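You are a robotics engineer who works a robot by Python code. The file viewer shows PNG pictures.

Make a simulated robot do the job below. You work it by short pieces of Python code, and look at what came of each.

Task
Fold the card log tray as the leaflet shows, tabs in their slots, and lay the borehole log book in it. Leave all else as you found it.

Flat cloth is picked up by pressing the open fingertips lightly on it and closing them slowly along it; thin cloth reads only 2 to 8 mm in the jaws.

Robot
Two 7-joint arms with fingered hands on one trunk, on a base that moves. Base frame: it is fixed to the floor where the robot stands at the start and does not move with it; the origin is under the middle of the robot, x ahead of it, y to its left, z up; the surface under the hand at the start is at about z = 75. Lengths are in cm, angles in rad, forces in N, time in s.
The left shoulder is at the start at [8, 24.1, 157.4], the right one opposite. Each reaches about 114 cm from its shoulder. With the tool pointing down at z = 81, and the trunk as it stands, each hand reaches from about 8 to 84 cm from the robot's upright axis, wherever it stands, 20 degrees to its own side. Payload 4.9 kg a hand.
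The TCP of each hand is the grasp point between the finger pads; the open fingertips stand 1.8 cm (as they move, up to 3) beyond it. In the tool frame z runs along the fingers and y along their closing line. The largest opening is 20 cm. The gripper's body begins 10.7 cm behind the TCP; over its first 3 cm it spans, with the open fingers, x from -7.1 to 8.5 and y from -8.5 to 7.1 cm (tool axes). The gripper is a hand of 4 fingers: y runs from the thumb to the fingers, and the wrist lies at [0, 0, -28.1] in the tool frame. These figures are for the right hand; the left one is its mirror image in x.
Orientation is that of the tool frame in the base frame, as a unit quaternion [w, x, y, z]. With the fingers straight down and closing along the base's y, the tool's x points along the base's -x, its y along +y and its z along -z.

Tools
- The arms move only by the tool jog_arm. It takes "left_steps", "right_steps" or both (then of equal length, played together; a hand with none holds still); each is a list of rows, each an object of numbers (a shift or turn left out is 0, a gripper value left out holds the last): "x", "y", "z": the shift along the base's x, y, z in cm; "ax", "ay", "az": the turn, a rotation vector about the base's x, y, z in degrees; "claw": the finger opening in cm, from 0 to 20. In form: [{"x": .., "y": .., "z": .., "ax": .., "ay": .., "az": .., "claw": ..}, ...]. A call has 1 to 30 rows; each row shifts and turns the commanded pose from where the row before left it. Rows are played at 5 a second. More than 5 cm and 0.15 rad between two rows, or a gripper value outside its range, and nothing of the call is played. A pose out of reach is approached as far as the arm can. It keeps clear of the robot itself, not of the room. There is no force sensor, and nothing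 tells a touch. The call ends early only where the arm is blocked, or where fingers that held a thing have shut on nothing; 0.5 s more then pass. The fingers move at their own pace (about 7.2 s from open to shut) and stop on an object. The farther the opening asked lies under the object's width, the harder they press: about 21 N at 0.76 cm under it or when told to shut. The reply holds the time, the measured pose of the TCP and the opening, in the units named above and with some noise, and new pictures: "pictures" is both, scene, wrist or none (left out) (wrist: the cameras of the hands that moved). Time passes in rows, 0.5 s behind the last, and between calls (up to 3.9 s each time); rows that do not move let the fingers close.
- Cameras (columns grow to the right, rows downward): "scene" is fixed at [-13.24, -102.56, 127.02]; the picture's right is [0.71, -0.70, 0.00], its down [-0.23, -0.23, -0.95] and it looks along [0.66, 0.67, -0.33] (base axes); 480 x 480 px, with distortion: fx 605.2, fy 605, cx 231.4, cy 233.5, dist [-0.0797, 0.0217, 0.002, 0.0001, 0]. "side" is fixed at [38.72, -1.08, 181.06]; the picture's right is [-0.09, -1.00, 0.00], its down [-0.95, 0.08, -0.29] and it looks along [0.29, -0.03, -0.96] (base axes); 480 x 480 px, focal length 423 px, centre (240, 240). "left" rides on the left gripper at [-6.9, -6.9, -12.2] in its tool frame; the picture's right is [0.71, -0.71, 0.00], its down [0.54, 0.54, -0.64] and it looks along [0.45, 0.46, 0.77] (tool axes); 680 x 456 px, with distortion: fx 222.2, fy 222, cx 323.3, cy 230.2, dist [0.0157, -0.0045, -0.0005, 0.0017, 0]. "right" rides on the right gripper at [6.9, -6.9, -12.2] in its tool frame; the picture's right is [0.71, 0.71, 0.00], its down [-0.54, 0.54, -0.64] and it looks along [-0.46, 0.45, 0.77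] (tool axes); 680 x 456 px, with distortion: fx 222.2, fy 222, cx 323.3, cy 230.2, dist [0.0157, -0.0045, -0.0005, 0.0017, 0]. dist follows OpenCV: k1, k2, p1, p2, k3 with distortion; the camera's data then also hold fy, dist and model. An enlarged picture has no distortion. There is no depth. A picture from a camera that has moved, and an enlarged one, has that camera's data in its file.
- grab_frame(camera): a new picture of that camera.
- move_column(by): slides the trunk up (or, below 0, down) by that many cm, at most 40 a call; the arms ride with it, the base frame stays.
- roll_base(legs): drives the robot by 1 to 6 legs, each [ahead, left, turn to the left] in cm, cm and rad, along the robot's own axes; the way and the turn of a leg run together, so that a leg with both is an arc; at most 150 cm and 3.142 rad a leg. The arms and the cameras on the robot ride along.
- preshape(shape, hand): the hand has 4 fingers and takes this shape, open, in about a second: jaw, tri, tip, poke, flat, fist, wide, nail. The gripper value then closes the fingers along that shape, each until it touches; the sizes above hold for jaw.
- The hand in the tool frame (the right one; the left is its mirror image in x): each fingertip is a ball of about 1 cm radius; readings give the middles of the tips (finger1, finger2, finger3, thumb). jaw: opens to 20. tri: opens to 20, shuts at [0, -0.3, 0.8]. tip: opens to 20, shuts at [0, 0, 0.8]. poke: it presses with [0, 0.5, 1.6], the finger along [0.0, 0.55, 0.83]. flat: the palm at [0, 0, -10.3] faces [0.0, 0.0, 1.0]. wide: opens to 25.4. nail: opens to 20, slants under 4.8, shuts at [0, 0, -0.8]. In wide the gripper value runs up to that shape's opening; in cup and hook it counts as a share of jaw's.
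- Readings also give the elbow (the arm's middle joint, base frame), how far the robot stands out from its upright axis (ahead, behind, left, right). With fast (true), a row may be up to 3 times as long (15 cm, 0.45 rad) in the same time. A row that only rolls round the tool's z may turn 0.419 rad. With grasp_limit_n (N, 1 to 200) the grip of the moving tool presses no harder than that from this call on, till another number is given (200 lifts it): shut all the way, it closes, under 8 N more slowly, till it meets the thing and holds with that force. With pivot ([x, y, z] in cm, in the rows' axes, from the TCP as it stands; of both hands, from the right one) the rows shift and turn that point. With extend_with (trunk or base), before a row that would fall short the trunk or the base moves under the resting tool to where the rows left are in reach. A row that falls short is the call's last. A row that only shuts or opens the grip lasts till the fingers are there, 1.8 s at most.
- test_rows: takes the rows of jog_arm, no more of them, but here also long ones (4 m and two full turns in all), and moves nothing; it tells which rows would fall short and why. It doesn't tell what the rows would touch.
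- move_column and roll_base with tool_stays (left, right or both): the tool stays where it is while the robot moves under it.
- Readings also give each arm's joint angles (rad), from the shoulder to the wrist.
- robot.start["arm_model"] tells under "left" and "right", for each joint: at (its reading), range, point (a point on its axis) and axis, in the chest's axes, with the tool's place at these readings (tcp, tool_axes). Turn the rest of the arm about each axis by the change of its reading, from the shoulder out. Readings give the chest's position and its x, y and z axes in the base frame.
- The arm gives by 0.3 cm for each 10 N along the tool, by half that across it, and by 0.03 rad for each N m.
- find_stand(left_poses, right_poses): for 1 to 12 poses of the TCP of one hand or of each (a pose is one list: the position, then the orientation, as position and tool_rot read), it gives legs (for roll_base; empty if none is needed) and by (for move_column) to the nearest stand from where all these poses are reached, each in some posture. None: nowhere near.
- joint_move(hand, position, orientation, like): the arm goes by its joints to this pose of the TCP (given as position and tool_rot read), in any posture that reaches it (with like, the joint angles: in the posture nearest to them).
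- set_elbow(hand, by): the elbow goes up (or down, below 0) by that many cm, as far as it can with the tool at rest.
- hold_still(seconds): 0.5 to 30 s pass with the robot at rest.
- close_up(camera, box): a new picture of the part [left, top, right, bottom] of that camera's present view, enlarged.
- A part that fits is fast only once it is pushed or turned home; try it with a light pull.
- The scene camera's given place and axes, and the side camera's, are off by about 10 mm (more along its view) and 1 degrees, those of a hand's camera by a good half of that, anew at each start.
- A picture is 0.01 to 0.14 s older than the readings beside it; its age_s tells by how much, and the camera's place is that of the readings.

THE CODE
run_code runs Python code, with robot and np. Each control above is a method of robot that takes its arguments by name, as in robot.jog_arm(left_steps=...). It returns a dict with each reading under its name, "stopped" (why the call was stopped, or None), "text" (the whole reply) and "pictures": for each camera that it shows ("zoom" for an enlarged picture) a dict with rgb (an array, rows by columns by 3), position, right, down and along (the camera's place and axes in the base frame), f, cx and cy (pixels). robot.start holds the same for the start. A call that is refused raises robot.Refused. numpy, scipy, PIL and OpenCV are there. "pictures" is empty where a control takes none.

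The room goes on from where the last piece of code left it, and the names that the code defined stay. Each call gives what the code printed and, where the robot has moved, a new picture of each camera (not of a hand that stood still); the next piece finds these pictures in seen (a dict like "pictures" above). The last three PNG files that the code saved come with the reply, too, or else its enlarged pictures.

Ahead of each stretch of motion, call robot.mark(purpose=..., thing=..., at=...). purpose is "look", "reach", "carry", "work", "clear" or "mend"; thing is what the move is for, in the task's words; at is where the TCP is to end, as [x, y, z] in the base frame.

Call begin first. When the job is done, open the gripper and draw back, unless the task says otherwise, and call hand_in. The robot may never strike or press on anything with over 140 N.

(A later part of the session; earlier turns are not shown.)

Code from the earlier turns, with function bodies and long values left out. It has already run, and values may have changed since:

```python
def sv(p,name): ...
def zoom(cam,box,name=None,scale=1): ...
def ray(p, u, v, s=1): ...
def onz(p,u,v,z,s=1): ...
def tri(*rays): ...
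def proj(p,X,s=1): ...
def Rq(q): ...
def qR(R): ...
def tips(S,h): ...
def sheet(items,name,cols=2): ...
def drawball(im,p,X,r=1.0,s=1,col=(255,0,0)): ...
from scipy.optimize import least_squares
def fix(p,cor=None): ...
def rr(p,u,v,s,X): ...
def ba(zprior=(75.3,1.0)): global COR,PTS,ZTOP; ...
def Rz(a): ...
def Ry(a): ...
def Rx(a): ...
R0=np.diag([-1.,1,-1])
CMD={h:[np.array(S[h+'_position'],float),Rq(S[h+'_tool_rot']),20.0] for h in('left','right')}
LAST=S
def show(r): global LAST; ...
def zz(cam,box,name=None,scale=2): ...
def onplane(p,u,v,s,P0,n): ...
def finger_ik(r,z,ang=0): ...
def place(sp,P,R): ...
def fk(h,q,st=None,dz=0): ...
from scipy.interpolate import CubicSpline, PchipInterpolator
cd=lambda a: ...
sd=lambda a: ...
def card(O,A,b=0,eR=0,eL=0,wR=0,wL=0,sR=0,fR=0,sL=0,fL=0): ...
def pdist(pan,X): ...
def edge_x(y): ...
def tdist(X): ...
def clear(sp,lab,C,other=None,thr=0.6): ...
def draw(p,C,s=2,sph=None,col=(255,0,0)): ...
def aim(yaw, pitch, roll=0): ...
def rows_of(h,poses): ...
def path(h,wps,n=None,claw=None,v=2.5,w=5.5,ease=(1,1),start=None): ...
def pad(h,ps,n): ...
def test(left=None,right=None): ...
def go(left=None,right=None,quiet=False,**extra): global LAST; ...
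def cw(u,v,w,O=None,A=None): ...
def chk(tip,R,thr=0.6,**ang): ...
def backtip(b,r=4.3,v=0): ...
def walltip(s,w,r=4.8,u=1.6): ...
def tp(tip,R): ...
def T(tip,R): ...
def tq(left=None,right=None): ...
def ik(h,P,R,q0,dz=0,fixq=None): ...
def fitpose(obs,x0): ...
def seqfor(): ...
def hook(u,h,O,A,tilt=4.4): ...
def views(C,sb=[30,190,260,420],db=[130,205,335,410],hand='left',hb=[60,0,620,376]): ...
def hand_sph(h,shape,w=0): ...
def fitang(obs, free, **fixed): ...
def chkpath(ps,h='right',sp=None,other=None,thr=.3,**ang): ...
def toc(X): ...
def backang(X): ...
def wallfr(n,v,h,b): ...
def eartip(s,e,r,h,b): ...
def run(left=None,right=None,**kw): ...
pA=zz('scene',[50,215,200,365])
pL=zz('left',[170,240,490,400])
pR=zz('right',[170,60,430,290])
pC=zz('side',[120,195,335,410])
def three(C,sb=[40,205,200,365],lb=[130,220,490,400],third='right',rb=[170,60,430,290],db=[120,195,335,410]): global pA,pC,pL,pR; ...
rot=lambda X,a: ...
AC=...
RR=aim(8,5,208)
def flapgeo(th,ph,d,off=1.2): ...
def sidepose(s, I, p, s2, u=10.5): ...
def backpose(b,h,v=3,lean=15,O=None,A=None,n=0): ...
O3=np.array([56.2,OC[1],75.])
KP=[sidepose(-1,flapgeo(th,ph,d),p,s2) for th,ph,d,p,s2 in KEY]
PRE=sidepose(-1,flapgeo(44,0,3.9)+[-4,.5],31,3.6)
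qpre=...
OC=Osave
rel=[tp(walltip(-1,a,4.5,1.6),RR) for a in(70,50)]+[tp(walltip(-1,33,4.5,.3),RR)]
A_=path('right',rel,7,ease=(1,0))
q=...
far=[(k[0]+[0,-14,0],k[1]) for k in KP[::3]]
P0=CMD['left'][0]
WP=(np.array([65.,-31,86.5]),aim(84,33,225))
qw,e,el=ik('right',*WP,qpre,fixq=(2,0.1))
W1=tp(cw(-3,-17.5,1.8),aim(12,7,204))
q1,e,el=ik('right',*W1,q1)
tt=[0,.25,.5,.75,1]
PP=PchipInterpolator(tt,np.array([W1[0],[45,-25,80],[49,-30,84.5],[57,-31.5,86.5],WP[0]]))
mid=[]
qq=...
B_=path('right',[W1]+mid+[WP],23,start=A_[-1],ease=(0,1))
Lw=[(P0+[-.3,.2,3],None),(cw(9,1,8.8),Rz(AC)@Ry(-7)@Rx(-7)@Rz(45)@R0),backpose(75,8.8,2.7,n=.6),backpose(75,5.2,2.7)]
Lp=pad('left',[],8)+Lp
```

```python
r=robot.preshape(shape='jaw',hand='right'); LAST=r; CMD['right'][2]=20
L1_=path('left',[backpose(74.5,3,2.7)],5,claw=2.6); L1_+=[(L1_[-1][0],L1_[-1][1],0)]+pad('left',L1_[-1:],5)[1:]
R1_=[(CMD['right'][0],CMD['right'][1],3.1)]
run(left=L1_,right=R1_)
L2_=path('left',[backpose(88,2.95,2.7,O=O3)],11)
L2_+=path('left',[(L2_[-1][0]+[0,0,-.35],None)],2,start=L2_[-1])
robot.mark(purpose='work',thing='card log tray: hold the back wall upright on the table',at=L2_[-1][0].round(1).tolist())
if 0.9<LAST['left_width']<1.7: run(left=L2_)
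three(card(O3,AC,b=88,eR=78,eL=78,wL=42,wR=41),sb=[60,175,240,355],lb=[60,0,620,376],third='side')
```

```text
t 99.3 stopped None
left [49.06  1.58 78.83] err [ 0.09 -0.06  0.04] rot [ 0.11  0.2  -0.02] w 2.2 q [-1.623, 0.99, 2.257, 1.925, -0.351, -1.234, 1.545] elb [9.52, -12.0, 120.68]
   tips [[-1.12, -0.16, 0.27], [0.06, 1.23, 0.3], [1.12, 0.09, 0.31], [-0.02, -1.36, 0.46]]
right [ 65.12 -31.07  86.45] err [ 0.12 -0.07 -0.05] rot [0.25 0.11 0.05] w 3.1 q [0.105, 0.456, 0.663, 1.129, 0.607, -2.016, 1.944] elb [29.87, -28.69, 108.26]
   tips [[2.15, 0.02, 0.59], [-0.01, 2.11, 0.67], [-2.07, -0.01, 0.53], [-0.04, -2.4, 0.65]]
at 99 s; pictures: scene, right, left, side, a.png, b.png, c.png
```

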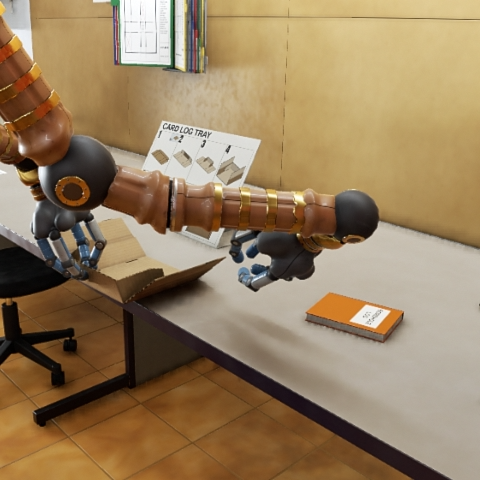

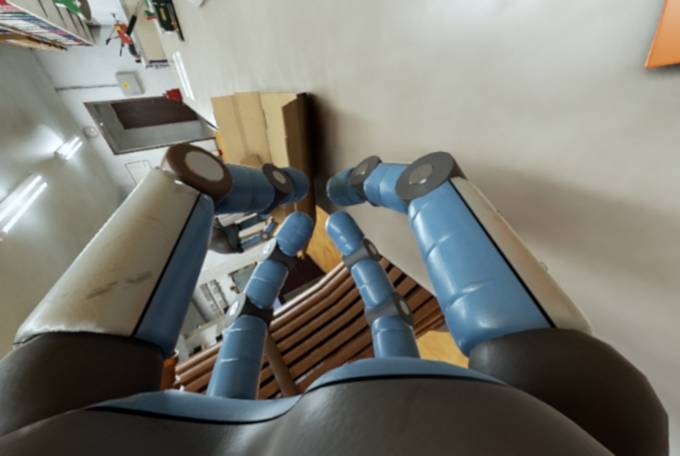

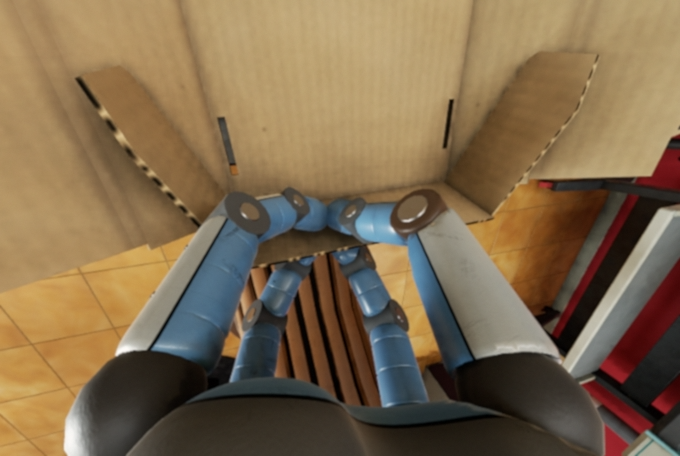

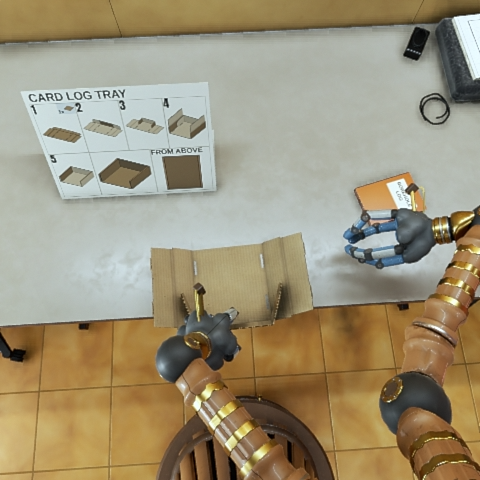

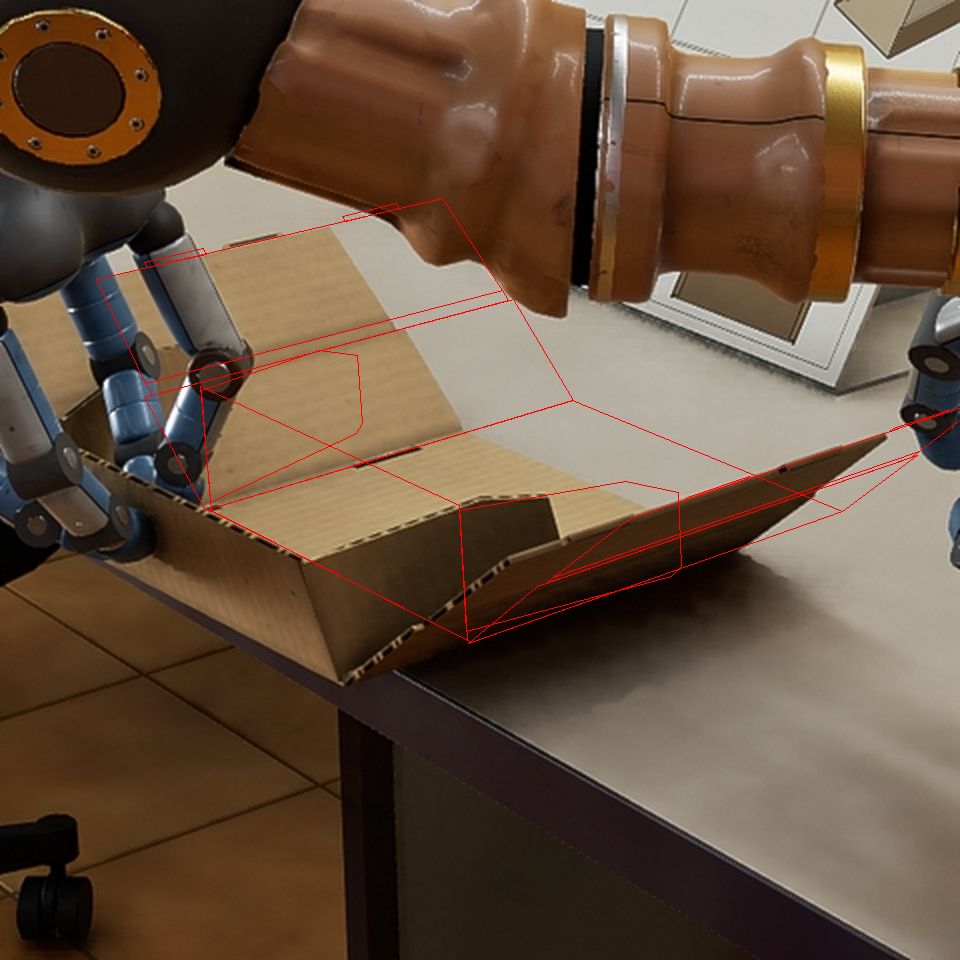

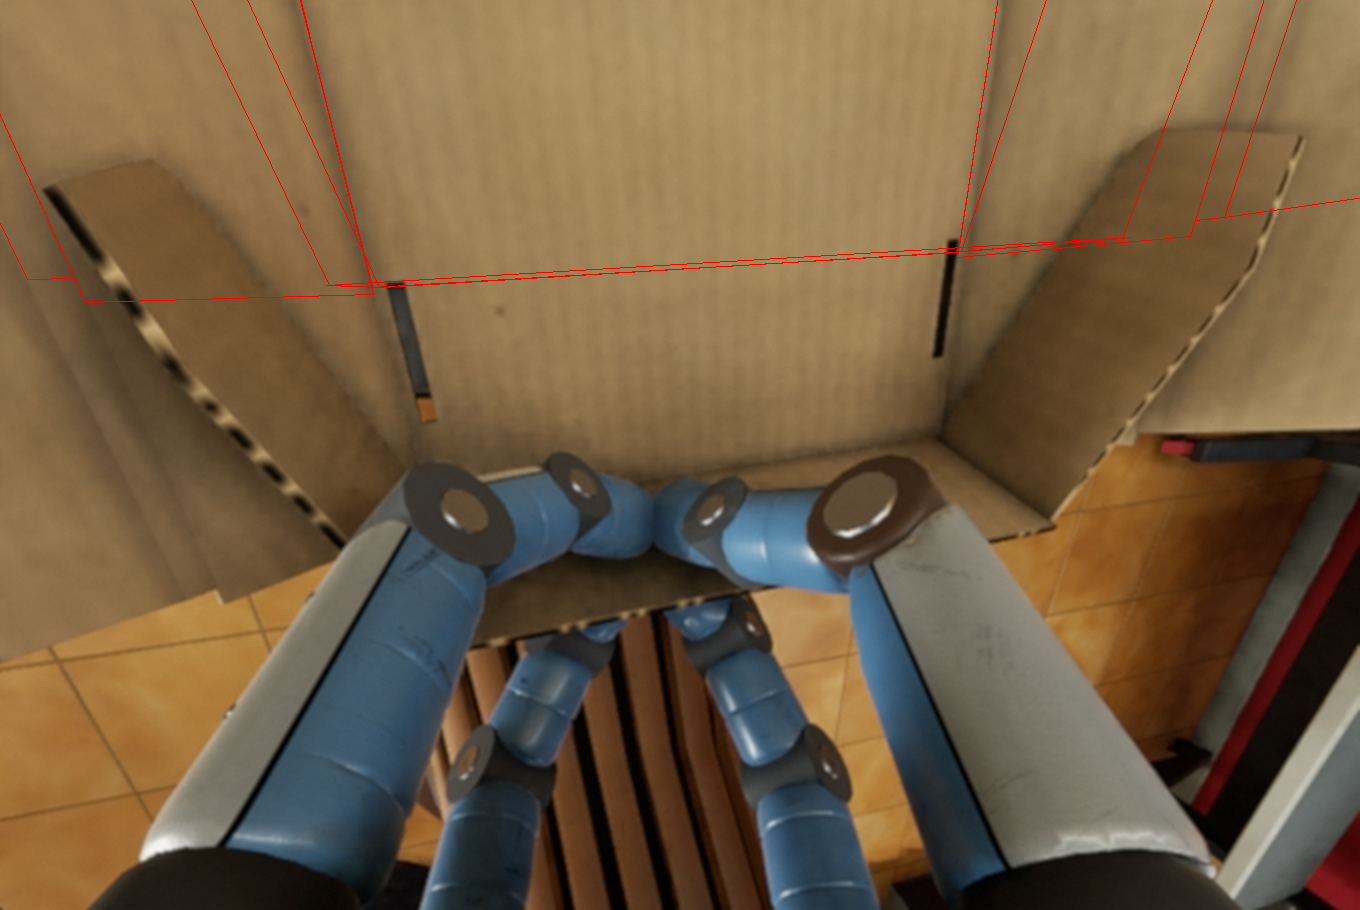

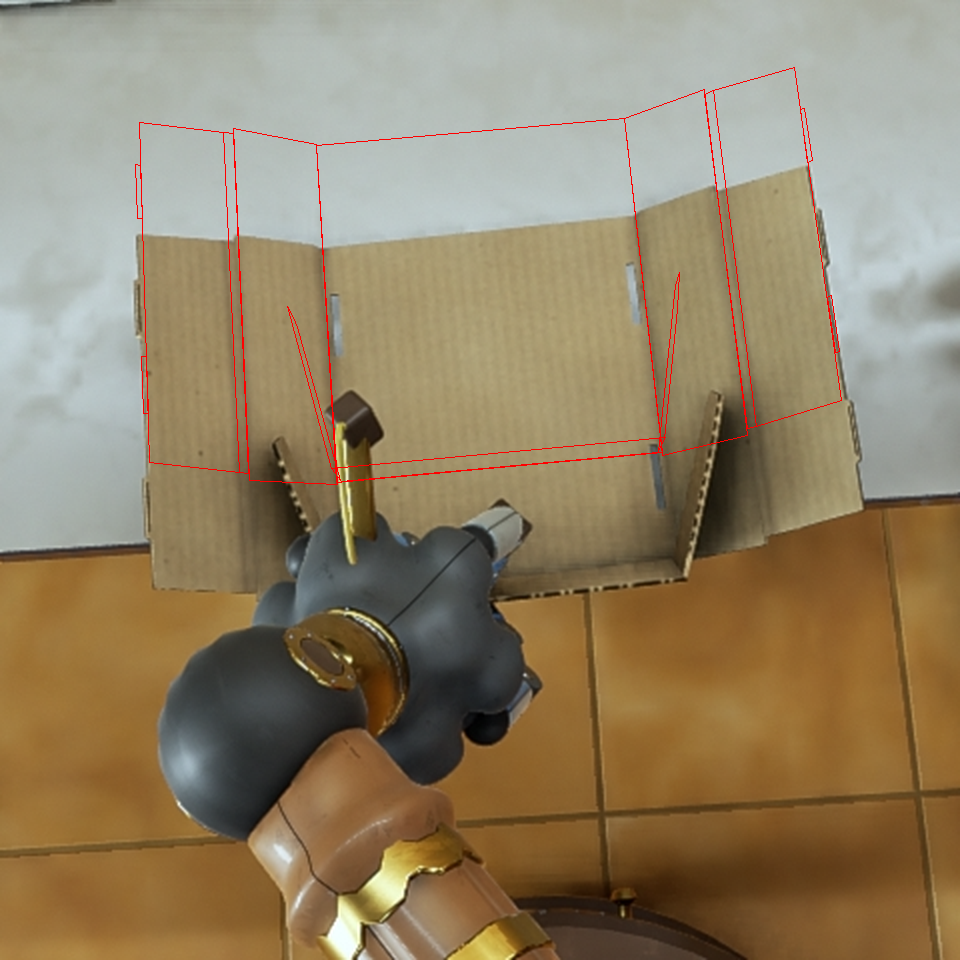

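```python
run(left=L2_)
three(card(O3,AC+.9,b=88,eR=78,eL=78,wL=42,wR=41),sb=[60,175,240,355],lb=[60,0,620,376],third='side')
```

```text
t 102.1 stopped None
left [56.31  1.75 78.72] err [0.1 0.1 0.2] rot [ 0.   -0.25 -0.17] w 2.2 q [-1.307, 0.976, 2.011, 1.66, -0.656, -1.384, 1.696] elb [20.77, -9.89, 120.92]
   tips [[-1.12, -0.16, 0.27], [0.06, 1.23, 0.3], [1.12, 0.09, 0.31], [-0.03, -1.23, 0.42]]
right [ 65.1  -31.06  86.46] err [ 0.1  -0.06 -0.04] rot [0.25 0.11 0.05] w 3.17 q [0.105, 0.456, 0.663, 1.133, 0.609, -2.018, 1.946] elb [29.87, -28.69, 108.26]
   tips [[2.53, -0.05, 0.81], [-0.03, 2.52, 0.71], [-2.48, -0.01, 0.68], [0.01, -2.5, 0.83]]
at 102 s; pictures: scene, left, side, a.png, b.png, c.png
```

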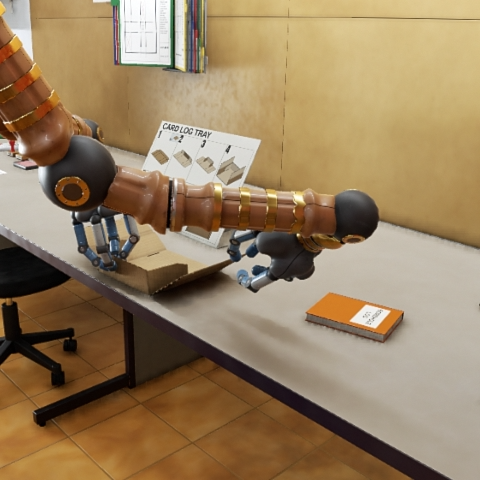

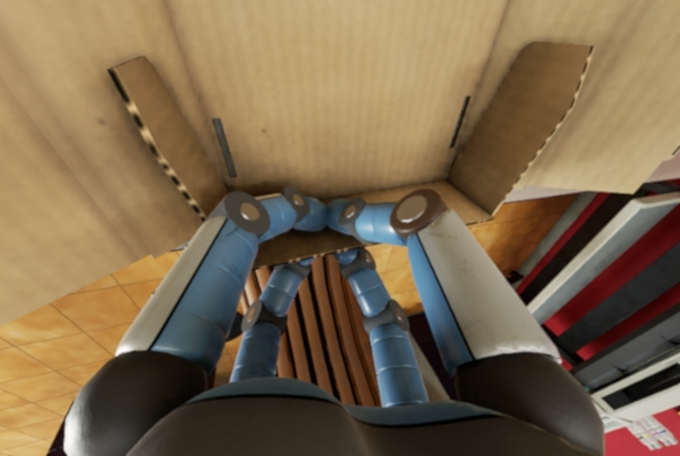

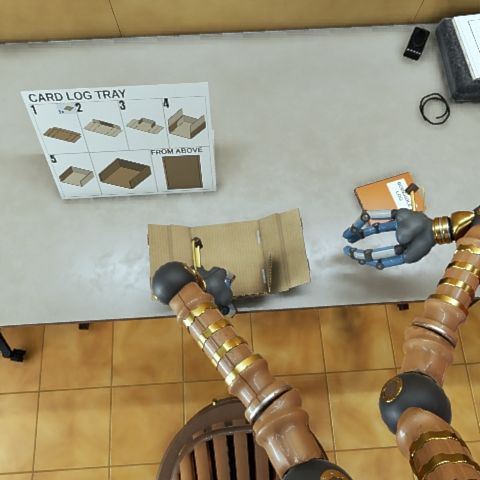

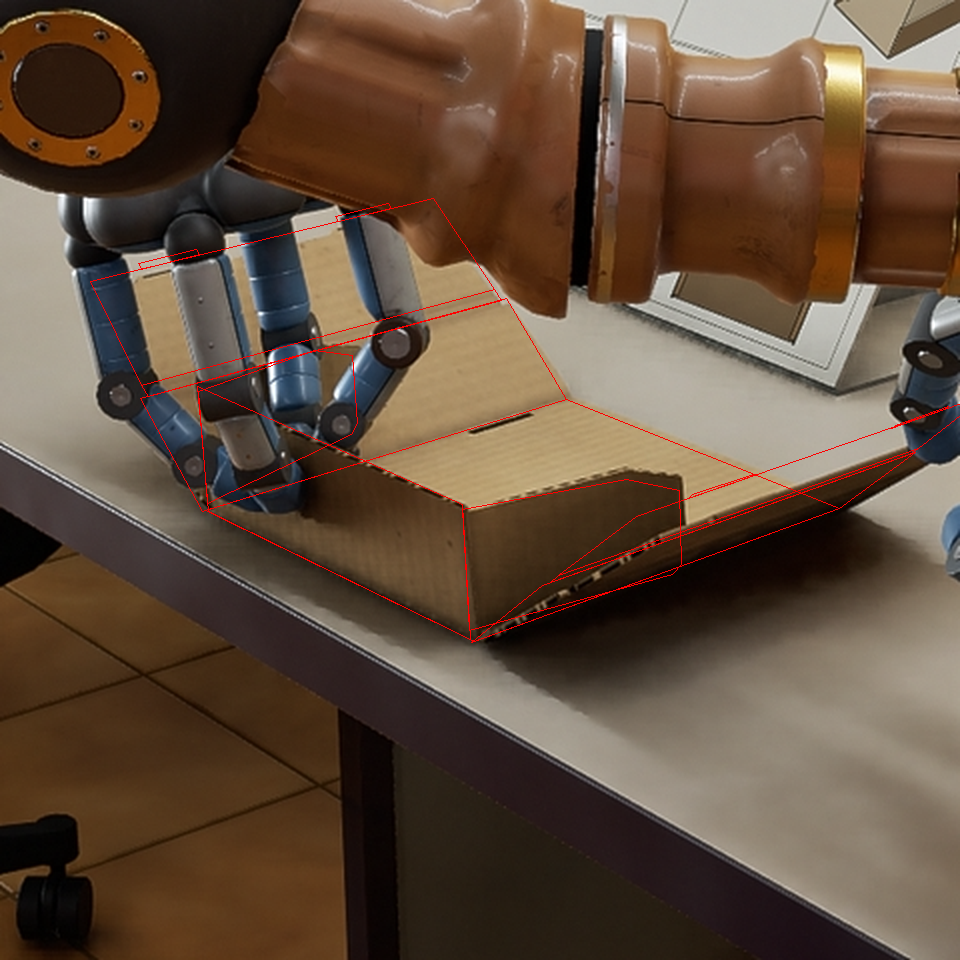

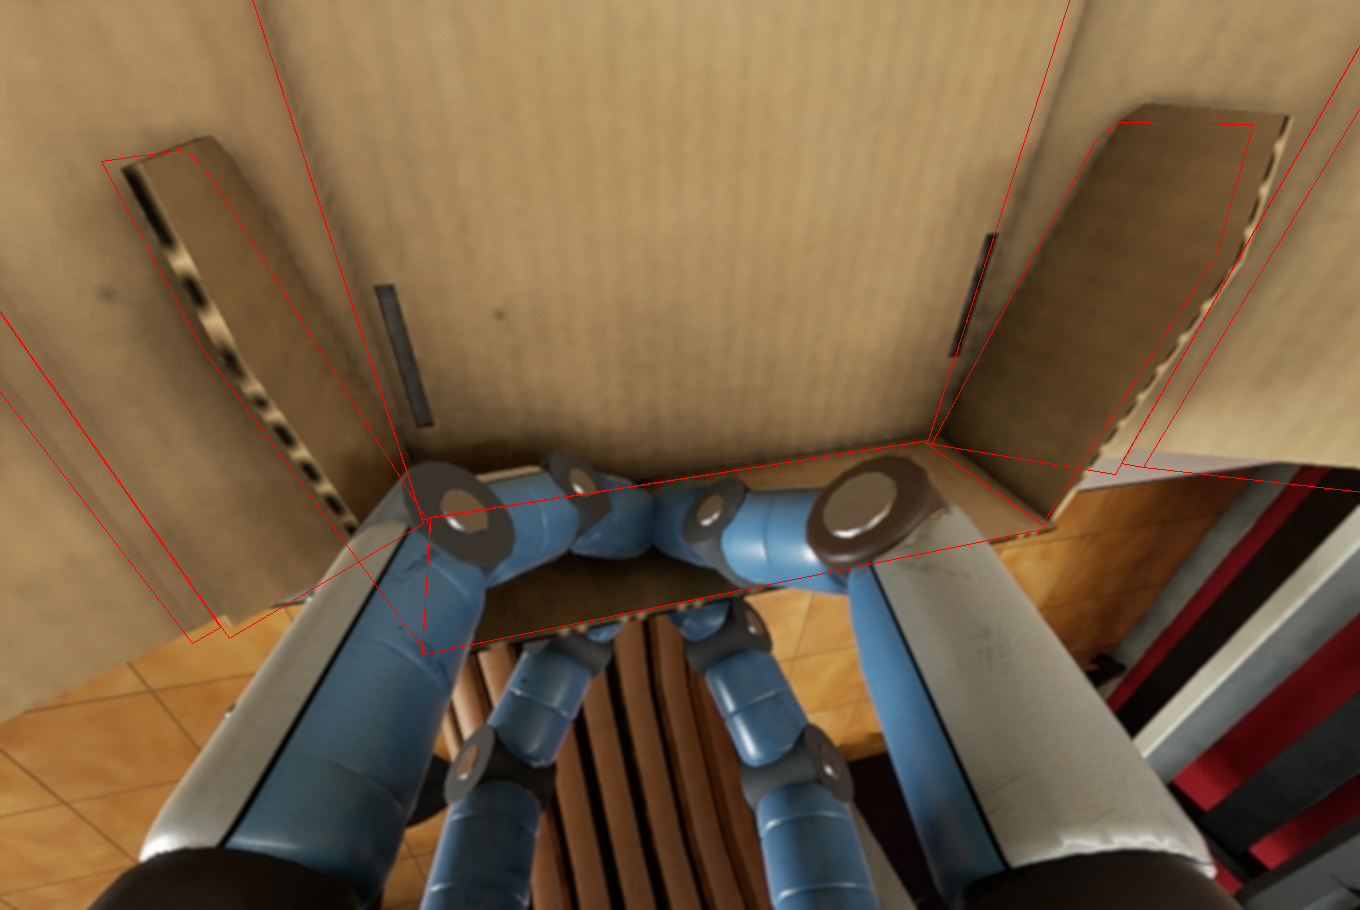

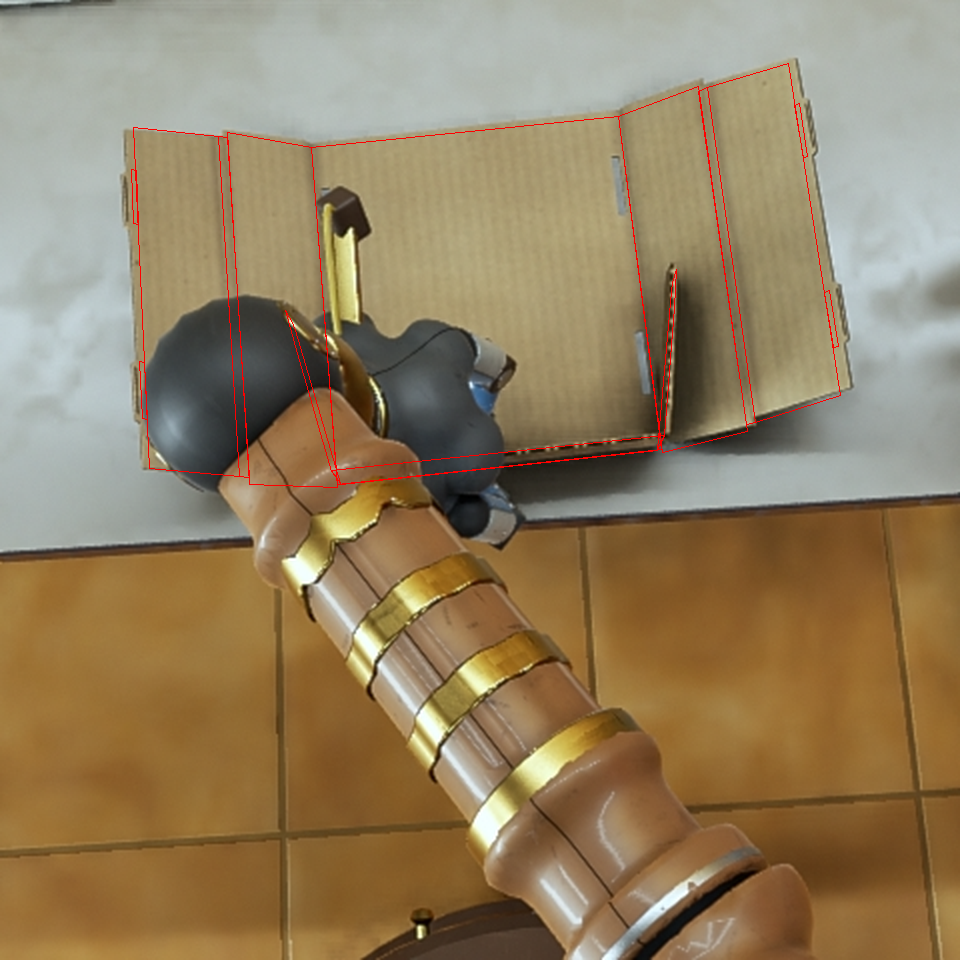

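```python
an=fitang([(pC,798,58,2,'flapR',19.74,5.55),(pC,853,386,2,'flapR',.7,5.55),(pA,660,540,2,'flapR',.7,5.55),(pC,124,130,2,'flapL',19.74,5.55),(pC,616,156,2,'base',17.45,-8.66),(pC,648,393,2,'base',3.03,-8.66),(pA,470,432,2,'base',13.82,8.66),(pA,466,507,2,'back',-9,5.8),(pC,325,188,2,'base',17.45,8.66)],dict(x=56,y=-1,A=1,wR=36,wL=38,b=88))
OC=np.array([an['x'],an['y'],75.]);AC=an['A']
s_,l_=hand_sph('left','jaw',.6); H2=place(s_,np.array(LAST['left_position']),Rq(LAST['left_tool_rot']))
KEY=[(35,0,4.9,35,3.6),(46,7,4.5,32,3.7),(58,24,3.9,32,4.3),(69,48,3.5,35,5.1),(80,75,3.5,44,5.75),(88,95,3.5,60,5.9),(90,115,3.5,68,5.8),(90,135,3.5,74,5.25),(90,152,3.5,78,4.55),(90,166,3.45,80,3.8),(90,180,3.4,82,2.95)]
def keyposes(s,u): return [sidepose(s,flapgeo(th,ph,d),p,s2,u) for th,ph,d,p,s2 in KEY]
KP=keyposes(-1,11.2)
PRE=sidepose(-1,[-13,5.6],37,3.6,11.2)
for k,(th,ph,*_) in zip([PRE]+KP,[KEY[0]]+KEY):
    s_,l_=hand_sph('right','jaw',k[2]); C=card(OC,AC,b=88,eR=88,eL=80,wL=38,wR=max(th,36),sR=ph/2,fR=ph/2)
    print(th,ph,[c for c in clear(place(s_,k[0],k[1]),l_,C,H2,1.0) if c[:4] in('tabl','hand') or float(c.split(':')[1])<-.1])
def cpath(h,wps,n,lead=1,**kw):
    # path with the opening interpolated along it (sent a row early)
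    st=kw.get('start') or CMD[h]
    ps=path(h,wps,n,**kw)
    W=np.array([st[0]]+[w[0] for w in wps]); c=[st[2] if st[2] is not None else CMD[h][2]]+[w[2] for w in wps]
    sw=np.r_[0,np.cumsum(np.linalg.norm(np.diff(W,axis=0),axis=1))]
    Q=np.array([st[0]]+[p[0] for p in ps]); sq=np.cumsum(np.linalg.norm(np.diff(Q,axis=0),axis=1)); sq*=sw[-1]/sq[-1]
    cl=np.interp(sq,sw,c); cl=np.r_[cl[lead:],[cl[-1]]*lead]
    return [(p[0],p[1],float(x)) for p,x in zip(ps,cl)]
Rp=cpath('right',[PRE,KP[0]],8)
Rp+=cpath('right',KP[1:7],22,start=Rp[-1])
Lp=path('left',[(CMD['left'][0]+[0,0,-.3],None)],3)
robot.mark(purpose='work',thing='card log tray: roll the right inner flap over',at=Rp[-1][0].round(1).tolist())
run(left=Lp,right=Rp)
three(card(OC,AC,b=88,eR=88,eL=80,wL=38,wR=90,sR=57,fR=57),sb=[60,175,240,355],lb=[230,0,680,300],rb=[60,0,620,376])
```

```text
{'x': 56.61, 'y': -1.44, 'A': 1.48, 'wR': 36.01, 'wL': 36.05, 'b': 83.44} rms 0.045
35 0 []
35 0 ['flapR/f2.2:-0.55', 'flapR/f3.2:-0.17', 'tab2R/f3.2:-0.26']
46 7 ['flapR/f2.2:-0.42']
58 24 []
69 48 []
80 75 []
88 95 []
90 115 []
90 135 []
90 152 []
90 166 []
90 180 ['earR/tip1:-0.15']
t 108.6 stopped None
left [56.5   1.74 78.64] err [0.29 0.09 0.42] rot [ 0.3  -0.31  0.31] w 2.2 q [-1.306, 0.977, 2.005, 1.651, -0.665, -1.375, 1.709] elb [20.72, -9.43, 120.58]
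   tips [[-1.15, 0.0, 0.29], [0.06, 1.23, 0.3], [1.18, 0.02, 0.22], [-0.01, -1.31, 0.45]]
right [68.16 -9.13 80.97] err [0.15 0.05 0.3 ] rot [ 0.58  0.02 -0.19] w 6.07 q [-0.316, 0.353, 0.344, 1.342, 0.278, -1.682, 2.354] elb [26.58, -19.65, 106.97]
   tips [[3.26, 0.15, 0.65], [0.12, 3.68, 0.63], [-3.75, -0.13, 0.71], [0.0, -3.67, 0.68]]
at 109 s; pictures: scene, right, side, a.png, b.png, c.png
```

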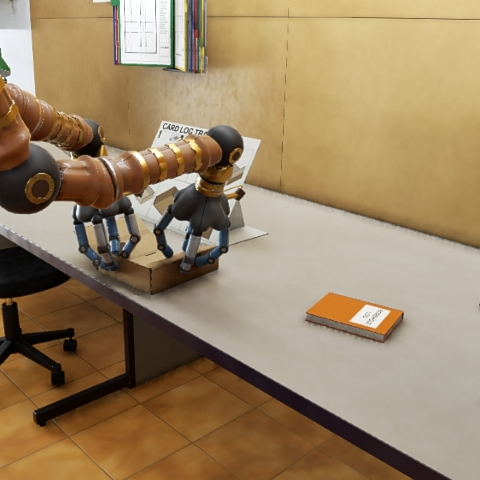

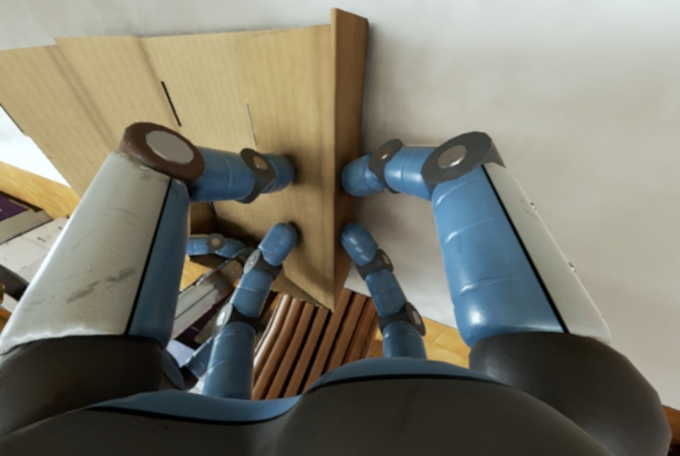

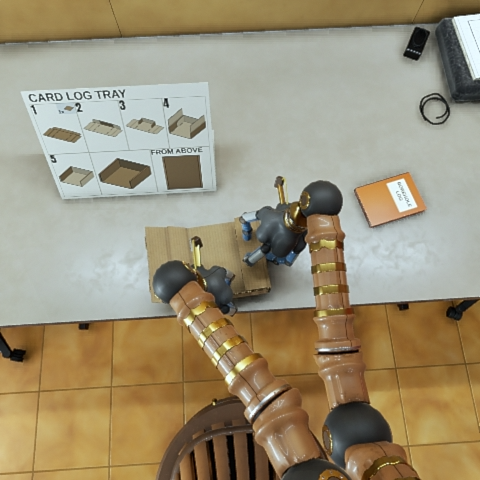

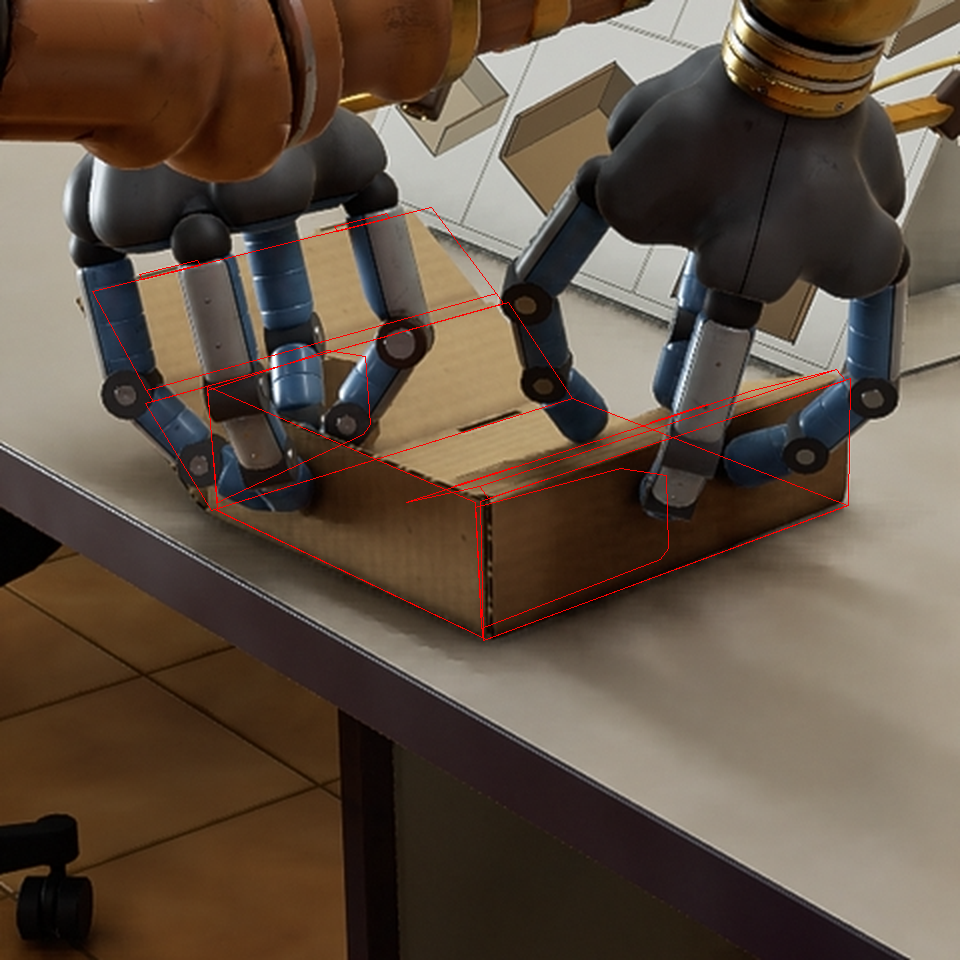

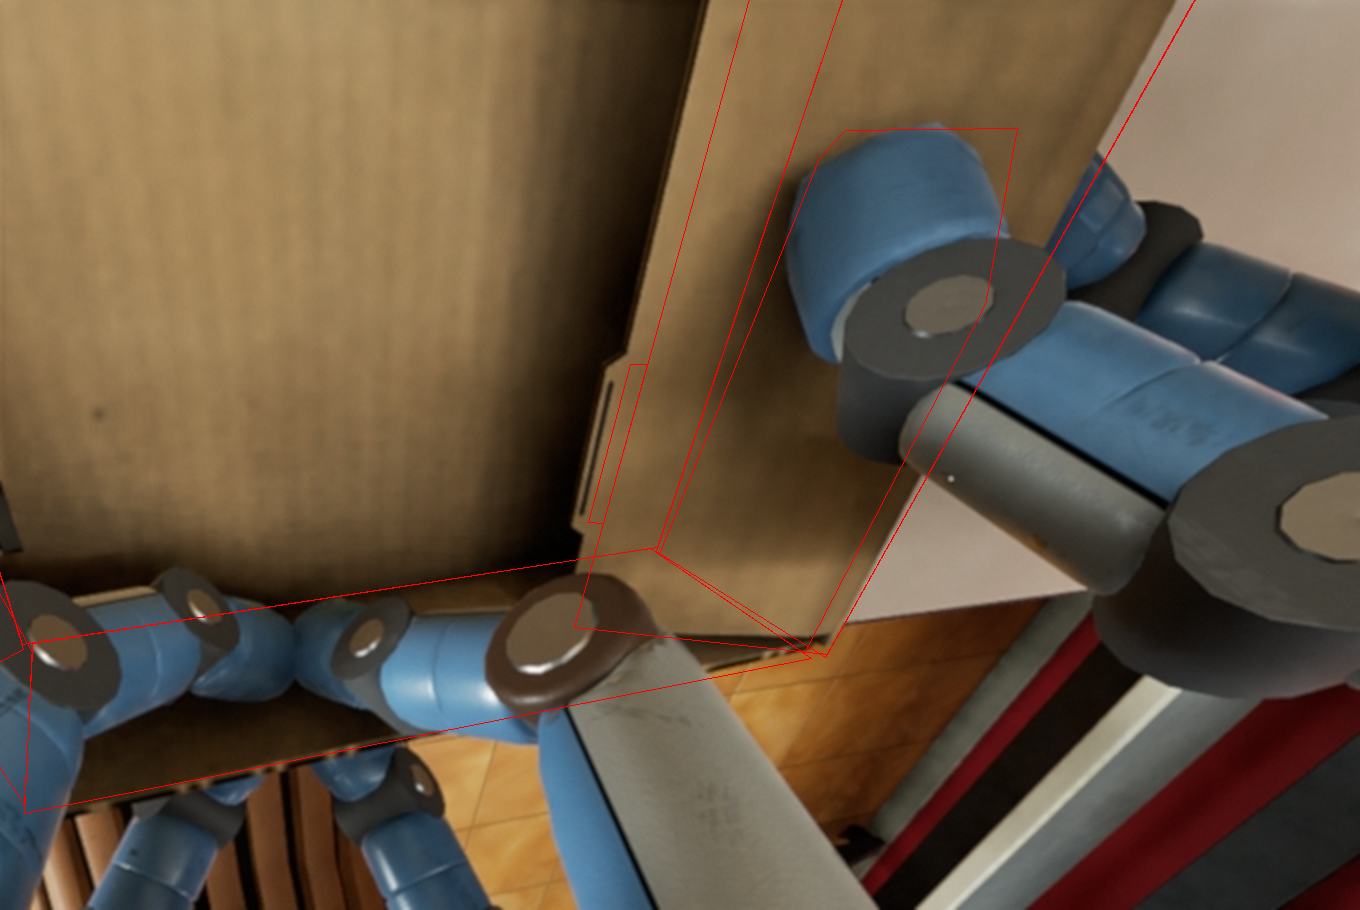

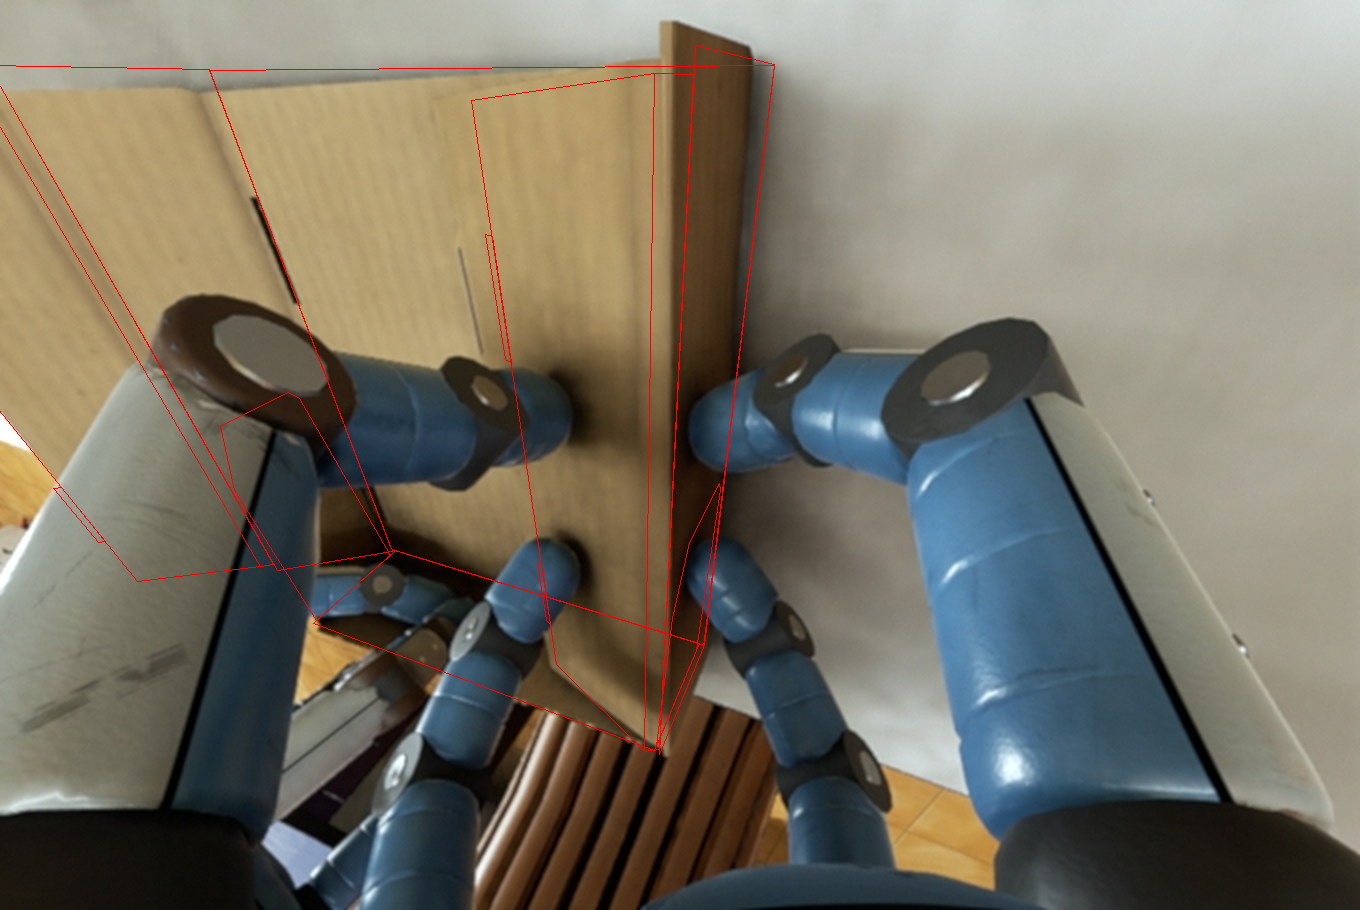

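```python
an=fitang([(pR,668,22,2,'wallR',20.42,5.92),(pR,255,198,2,'base',17.45,8.66),(pR,297,304,2,'base',13.82,8.66),(pR,197,92,2,'base',20.3,9.25),(pR,433,99,2,'flapR',19.74,5.55),(pA,488,637,2,'wallR',0,0),(pA,489,501,2,'wallR',0,5.92),(pA,458,430,2,'base',13.82,8.66),(pL,626,355,2,'flapR',6.6,5.55)],dict(x=56.5,y=-1.4,A=3,wR=90,fR=55),b=88,sR=55)
OC=np.array([an['x'],an['y'],75.]);AC=an['A']
print([toc(x) for x in tips(LAST,'right')])
KP=keyposes(-1,11.2)
Rp=cpath('right',KP[7:10],10)
robot.mark(purpose='work',thing='card log tray: right tabs into their slots',at=KP[-1][0].round(1).tolist())
run(right=Rp)
print([toc(x) for x in tips(LAST,'right')])
three(card(OC,AC,b=88,eR=88,eL=80,wL=38,wR=90,sR=83,fR=83),sb=[60,175,240,355],lb=[230,0,680,300],rb=[60,0,620,376])
```

```text
{'x': 56.51, 'y': -1.36, 'A': 3.7, 'wR': 88.76, 'fR': 58.73} rms 0.105
[array([ 13.24, -10.57,   4.44]), array([  8.51, -10.64,   4.36]), array([ 8.68, -5.59,  6.37]), array([13.83, -5.96,  6.34])]
t 111.3 stopped None
left [56.46  1.71 78.72] err [0.25 0.06 0.5 ] rot [ 0.24 -0.2   0.34] w 2.19 q [-1.306, 0.977, 2.007, 1.651, -0.667, -1.377, 1.71] elb [21.04, -9.62, 120.99]
   tips [[-1.15, 0.0, 0.29], [0.06, 1.23, 0.3], [1.18, 0.02, 0.22], [-0.01, -1.31, 0.45]]
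right [68.39 -9.16 78.71] err [0.15 0.1  0.16] rot [ 0.36  0.14 -0.22] w 5.64 q [-0.222, 0.363, 0.082, 1.295, 0.15, -1.641, 2.45] elb [27.31, -20.07, 107.01]
   tips [[3.09, -0.09, 0.49], [-0.02, 3.03, 0.48], [-3.28, -0.13, 0.59], [-0.05, -3.41, 0.6]]
[array([ 13.59, -10.56,   2.84]), array([  9.19, -10.55,   2.86]), array([ 9.13, -6.06,  3.57]), array([13.74, -6.04,  3.56])]
at 111 s; pictures: scene, right, side, a.png, b.png, c.png
```

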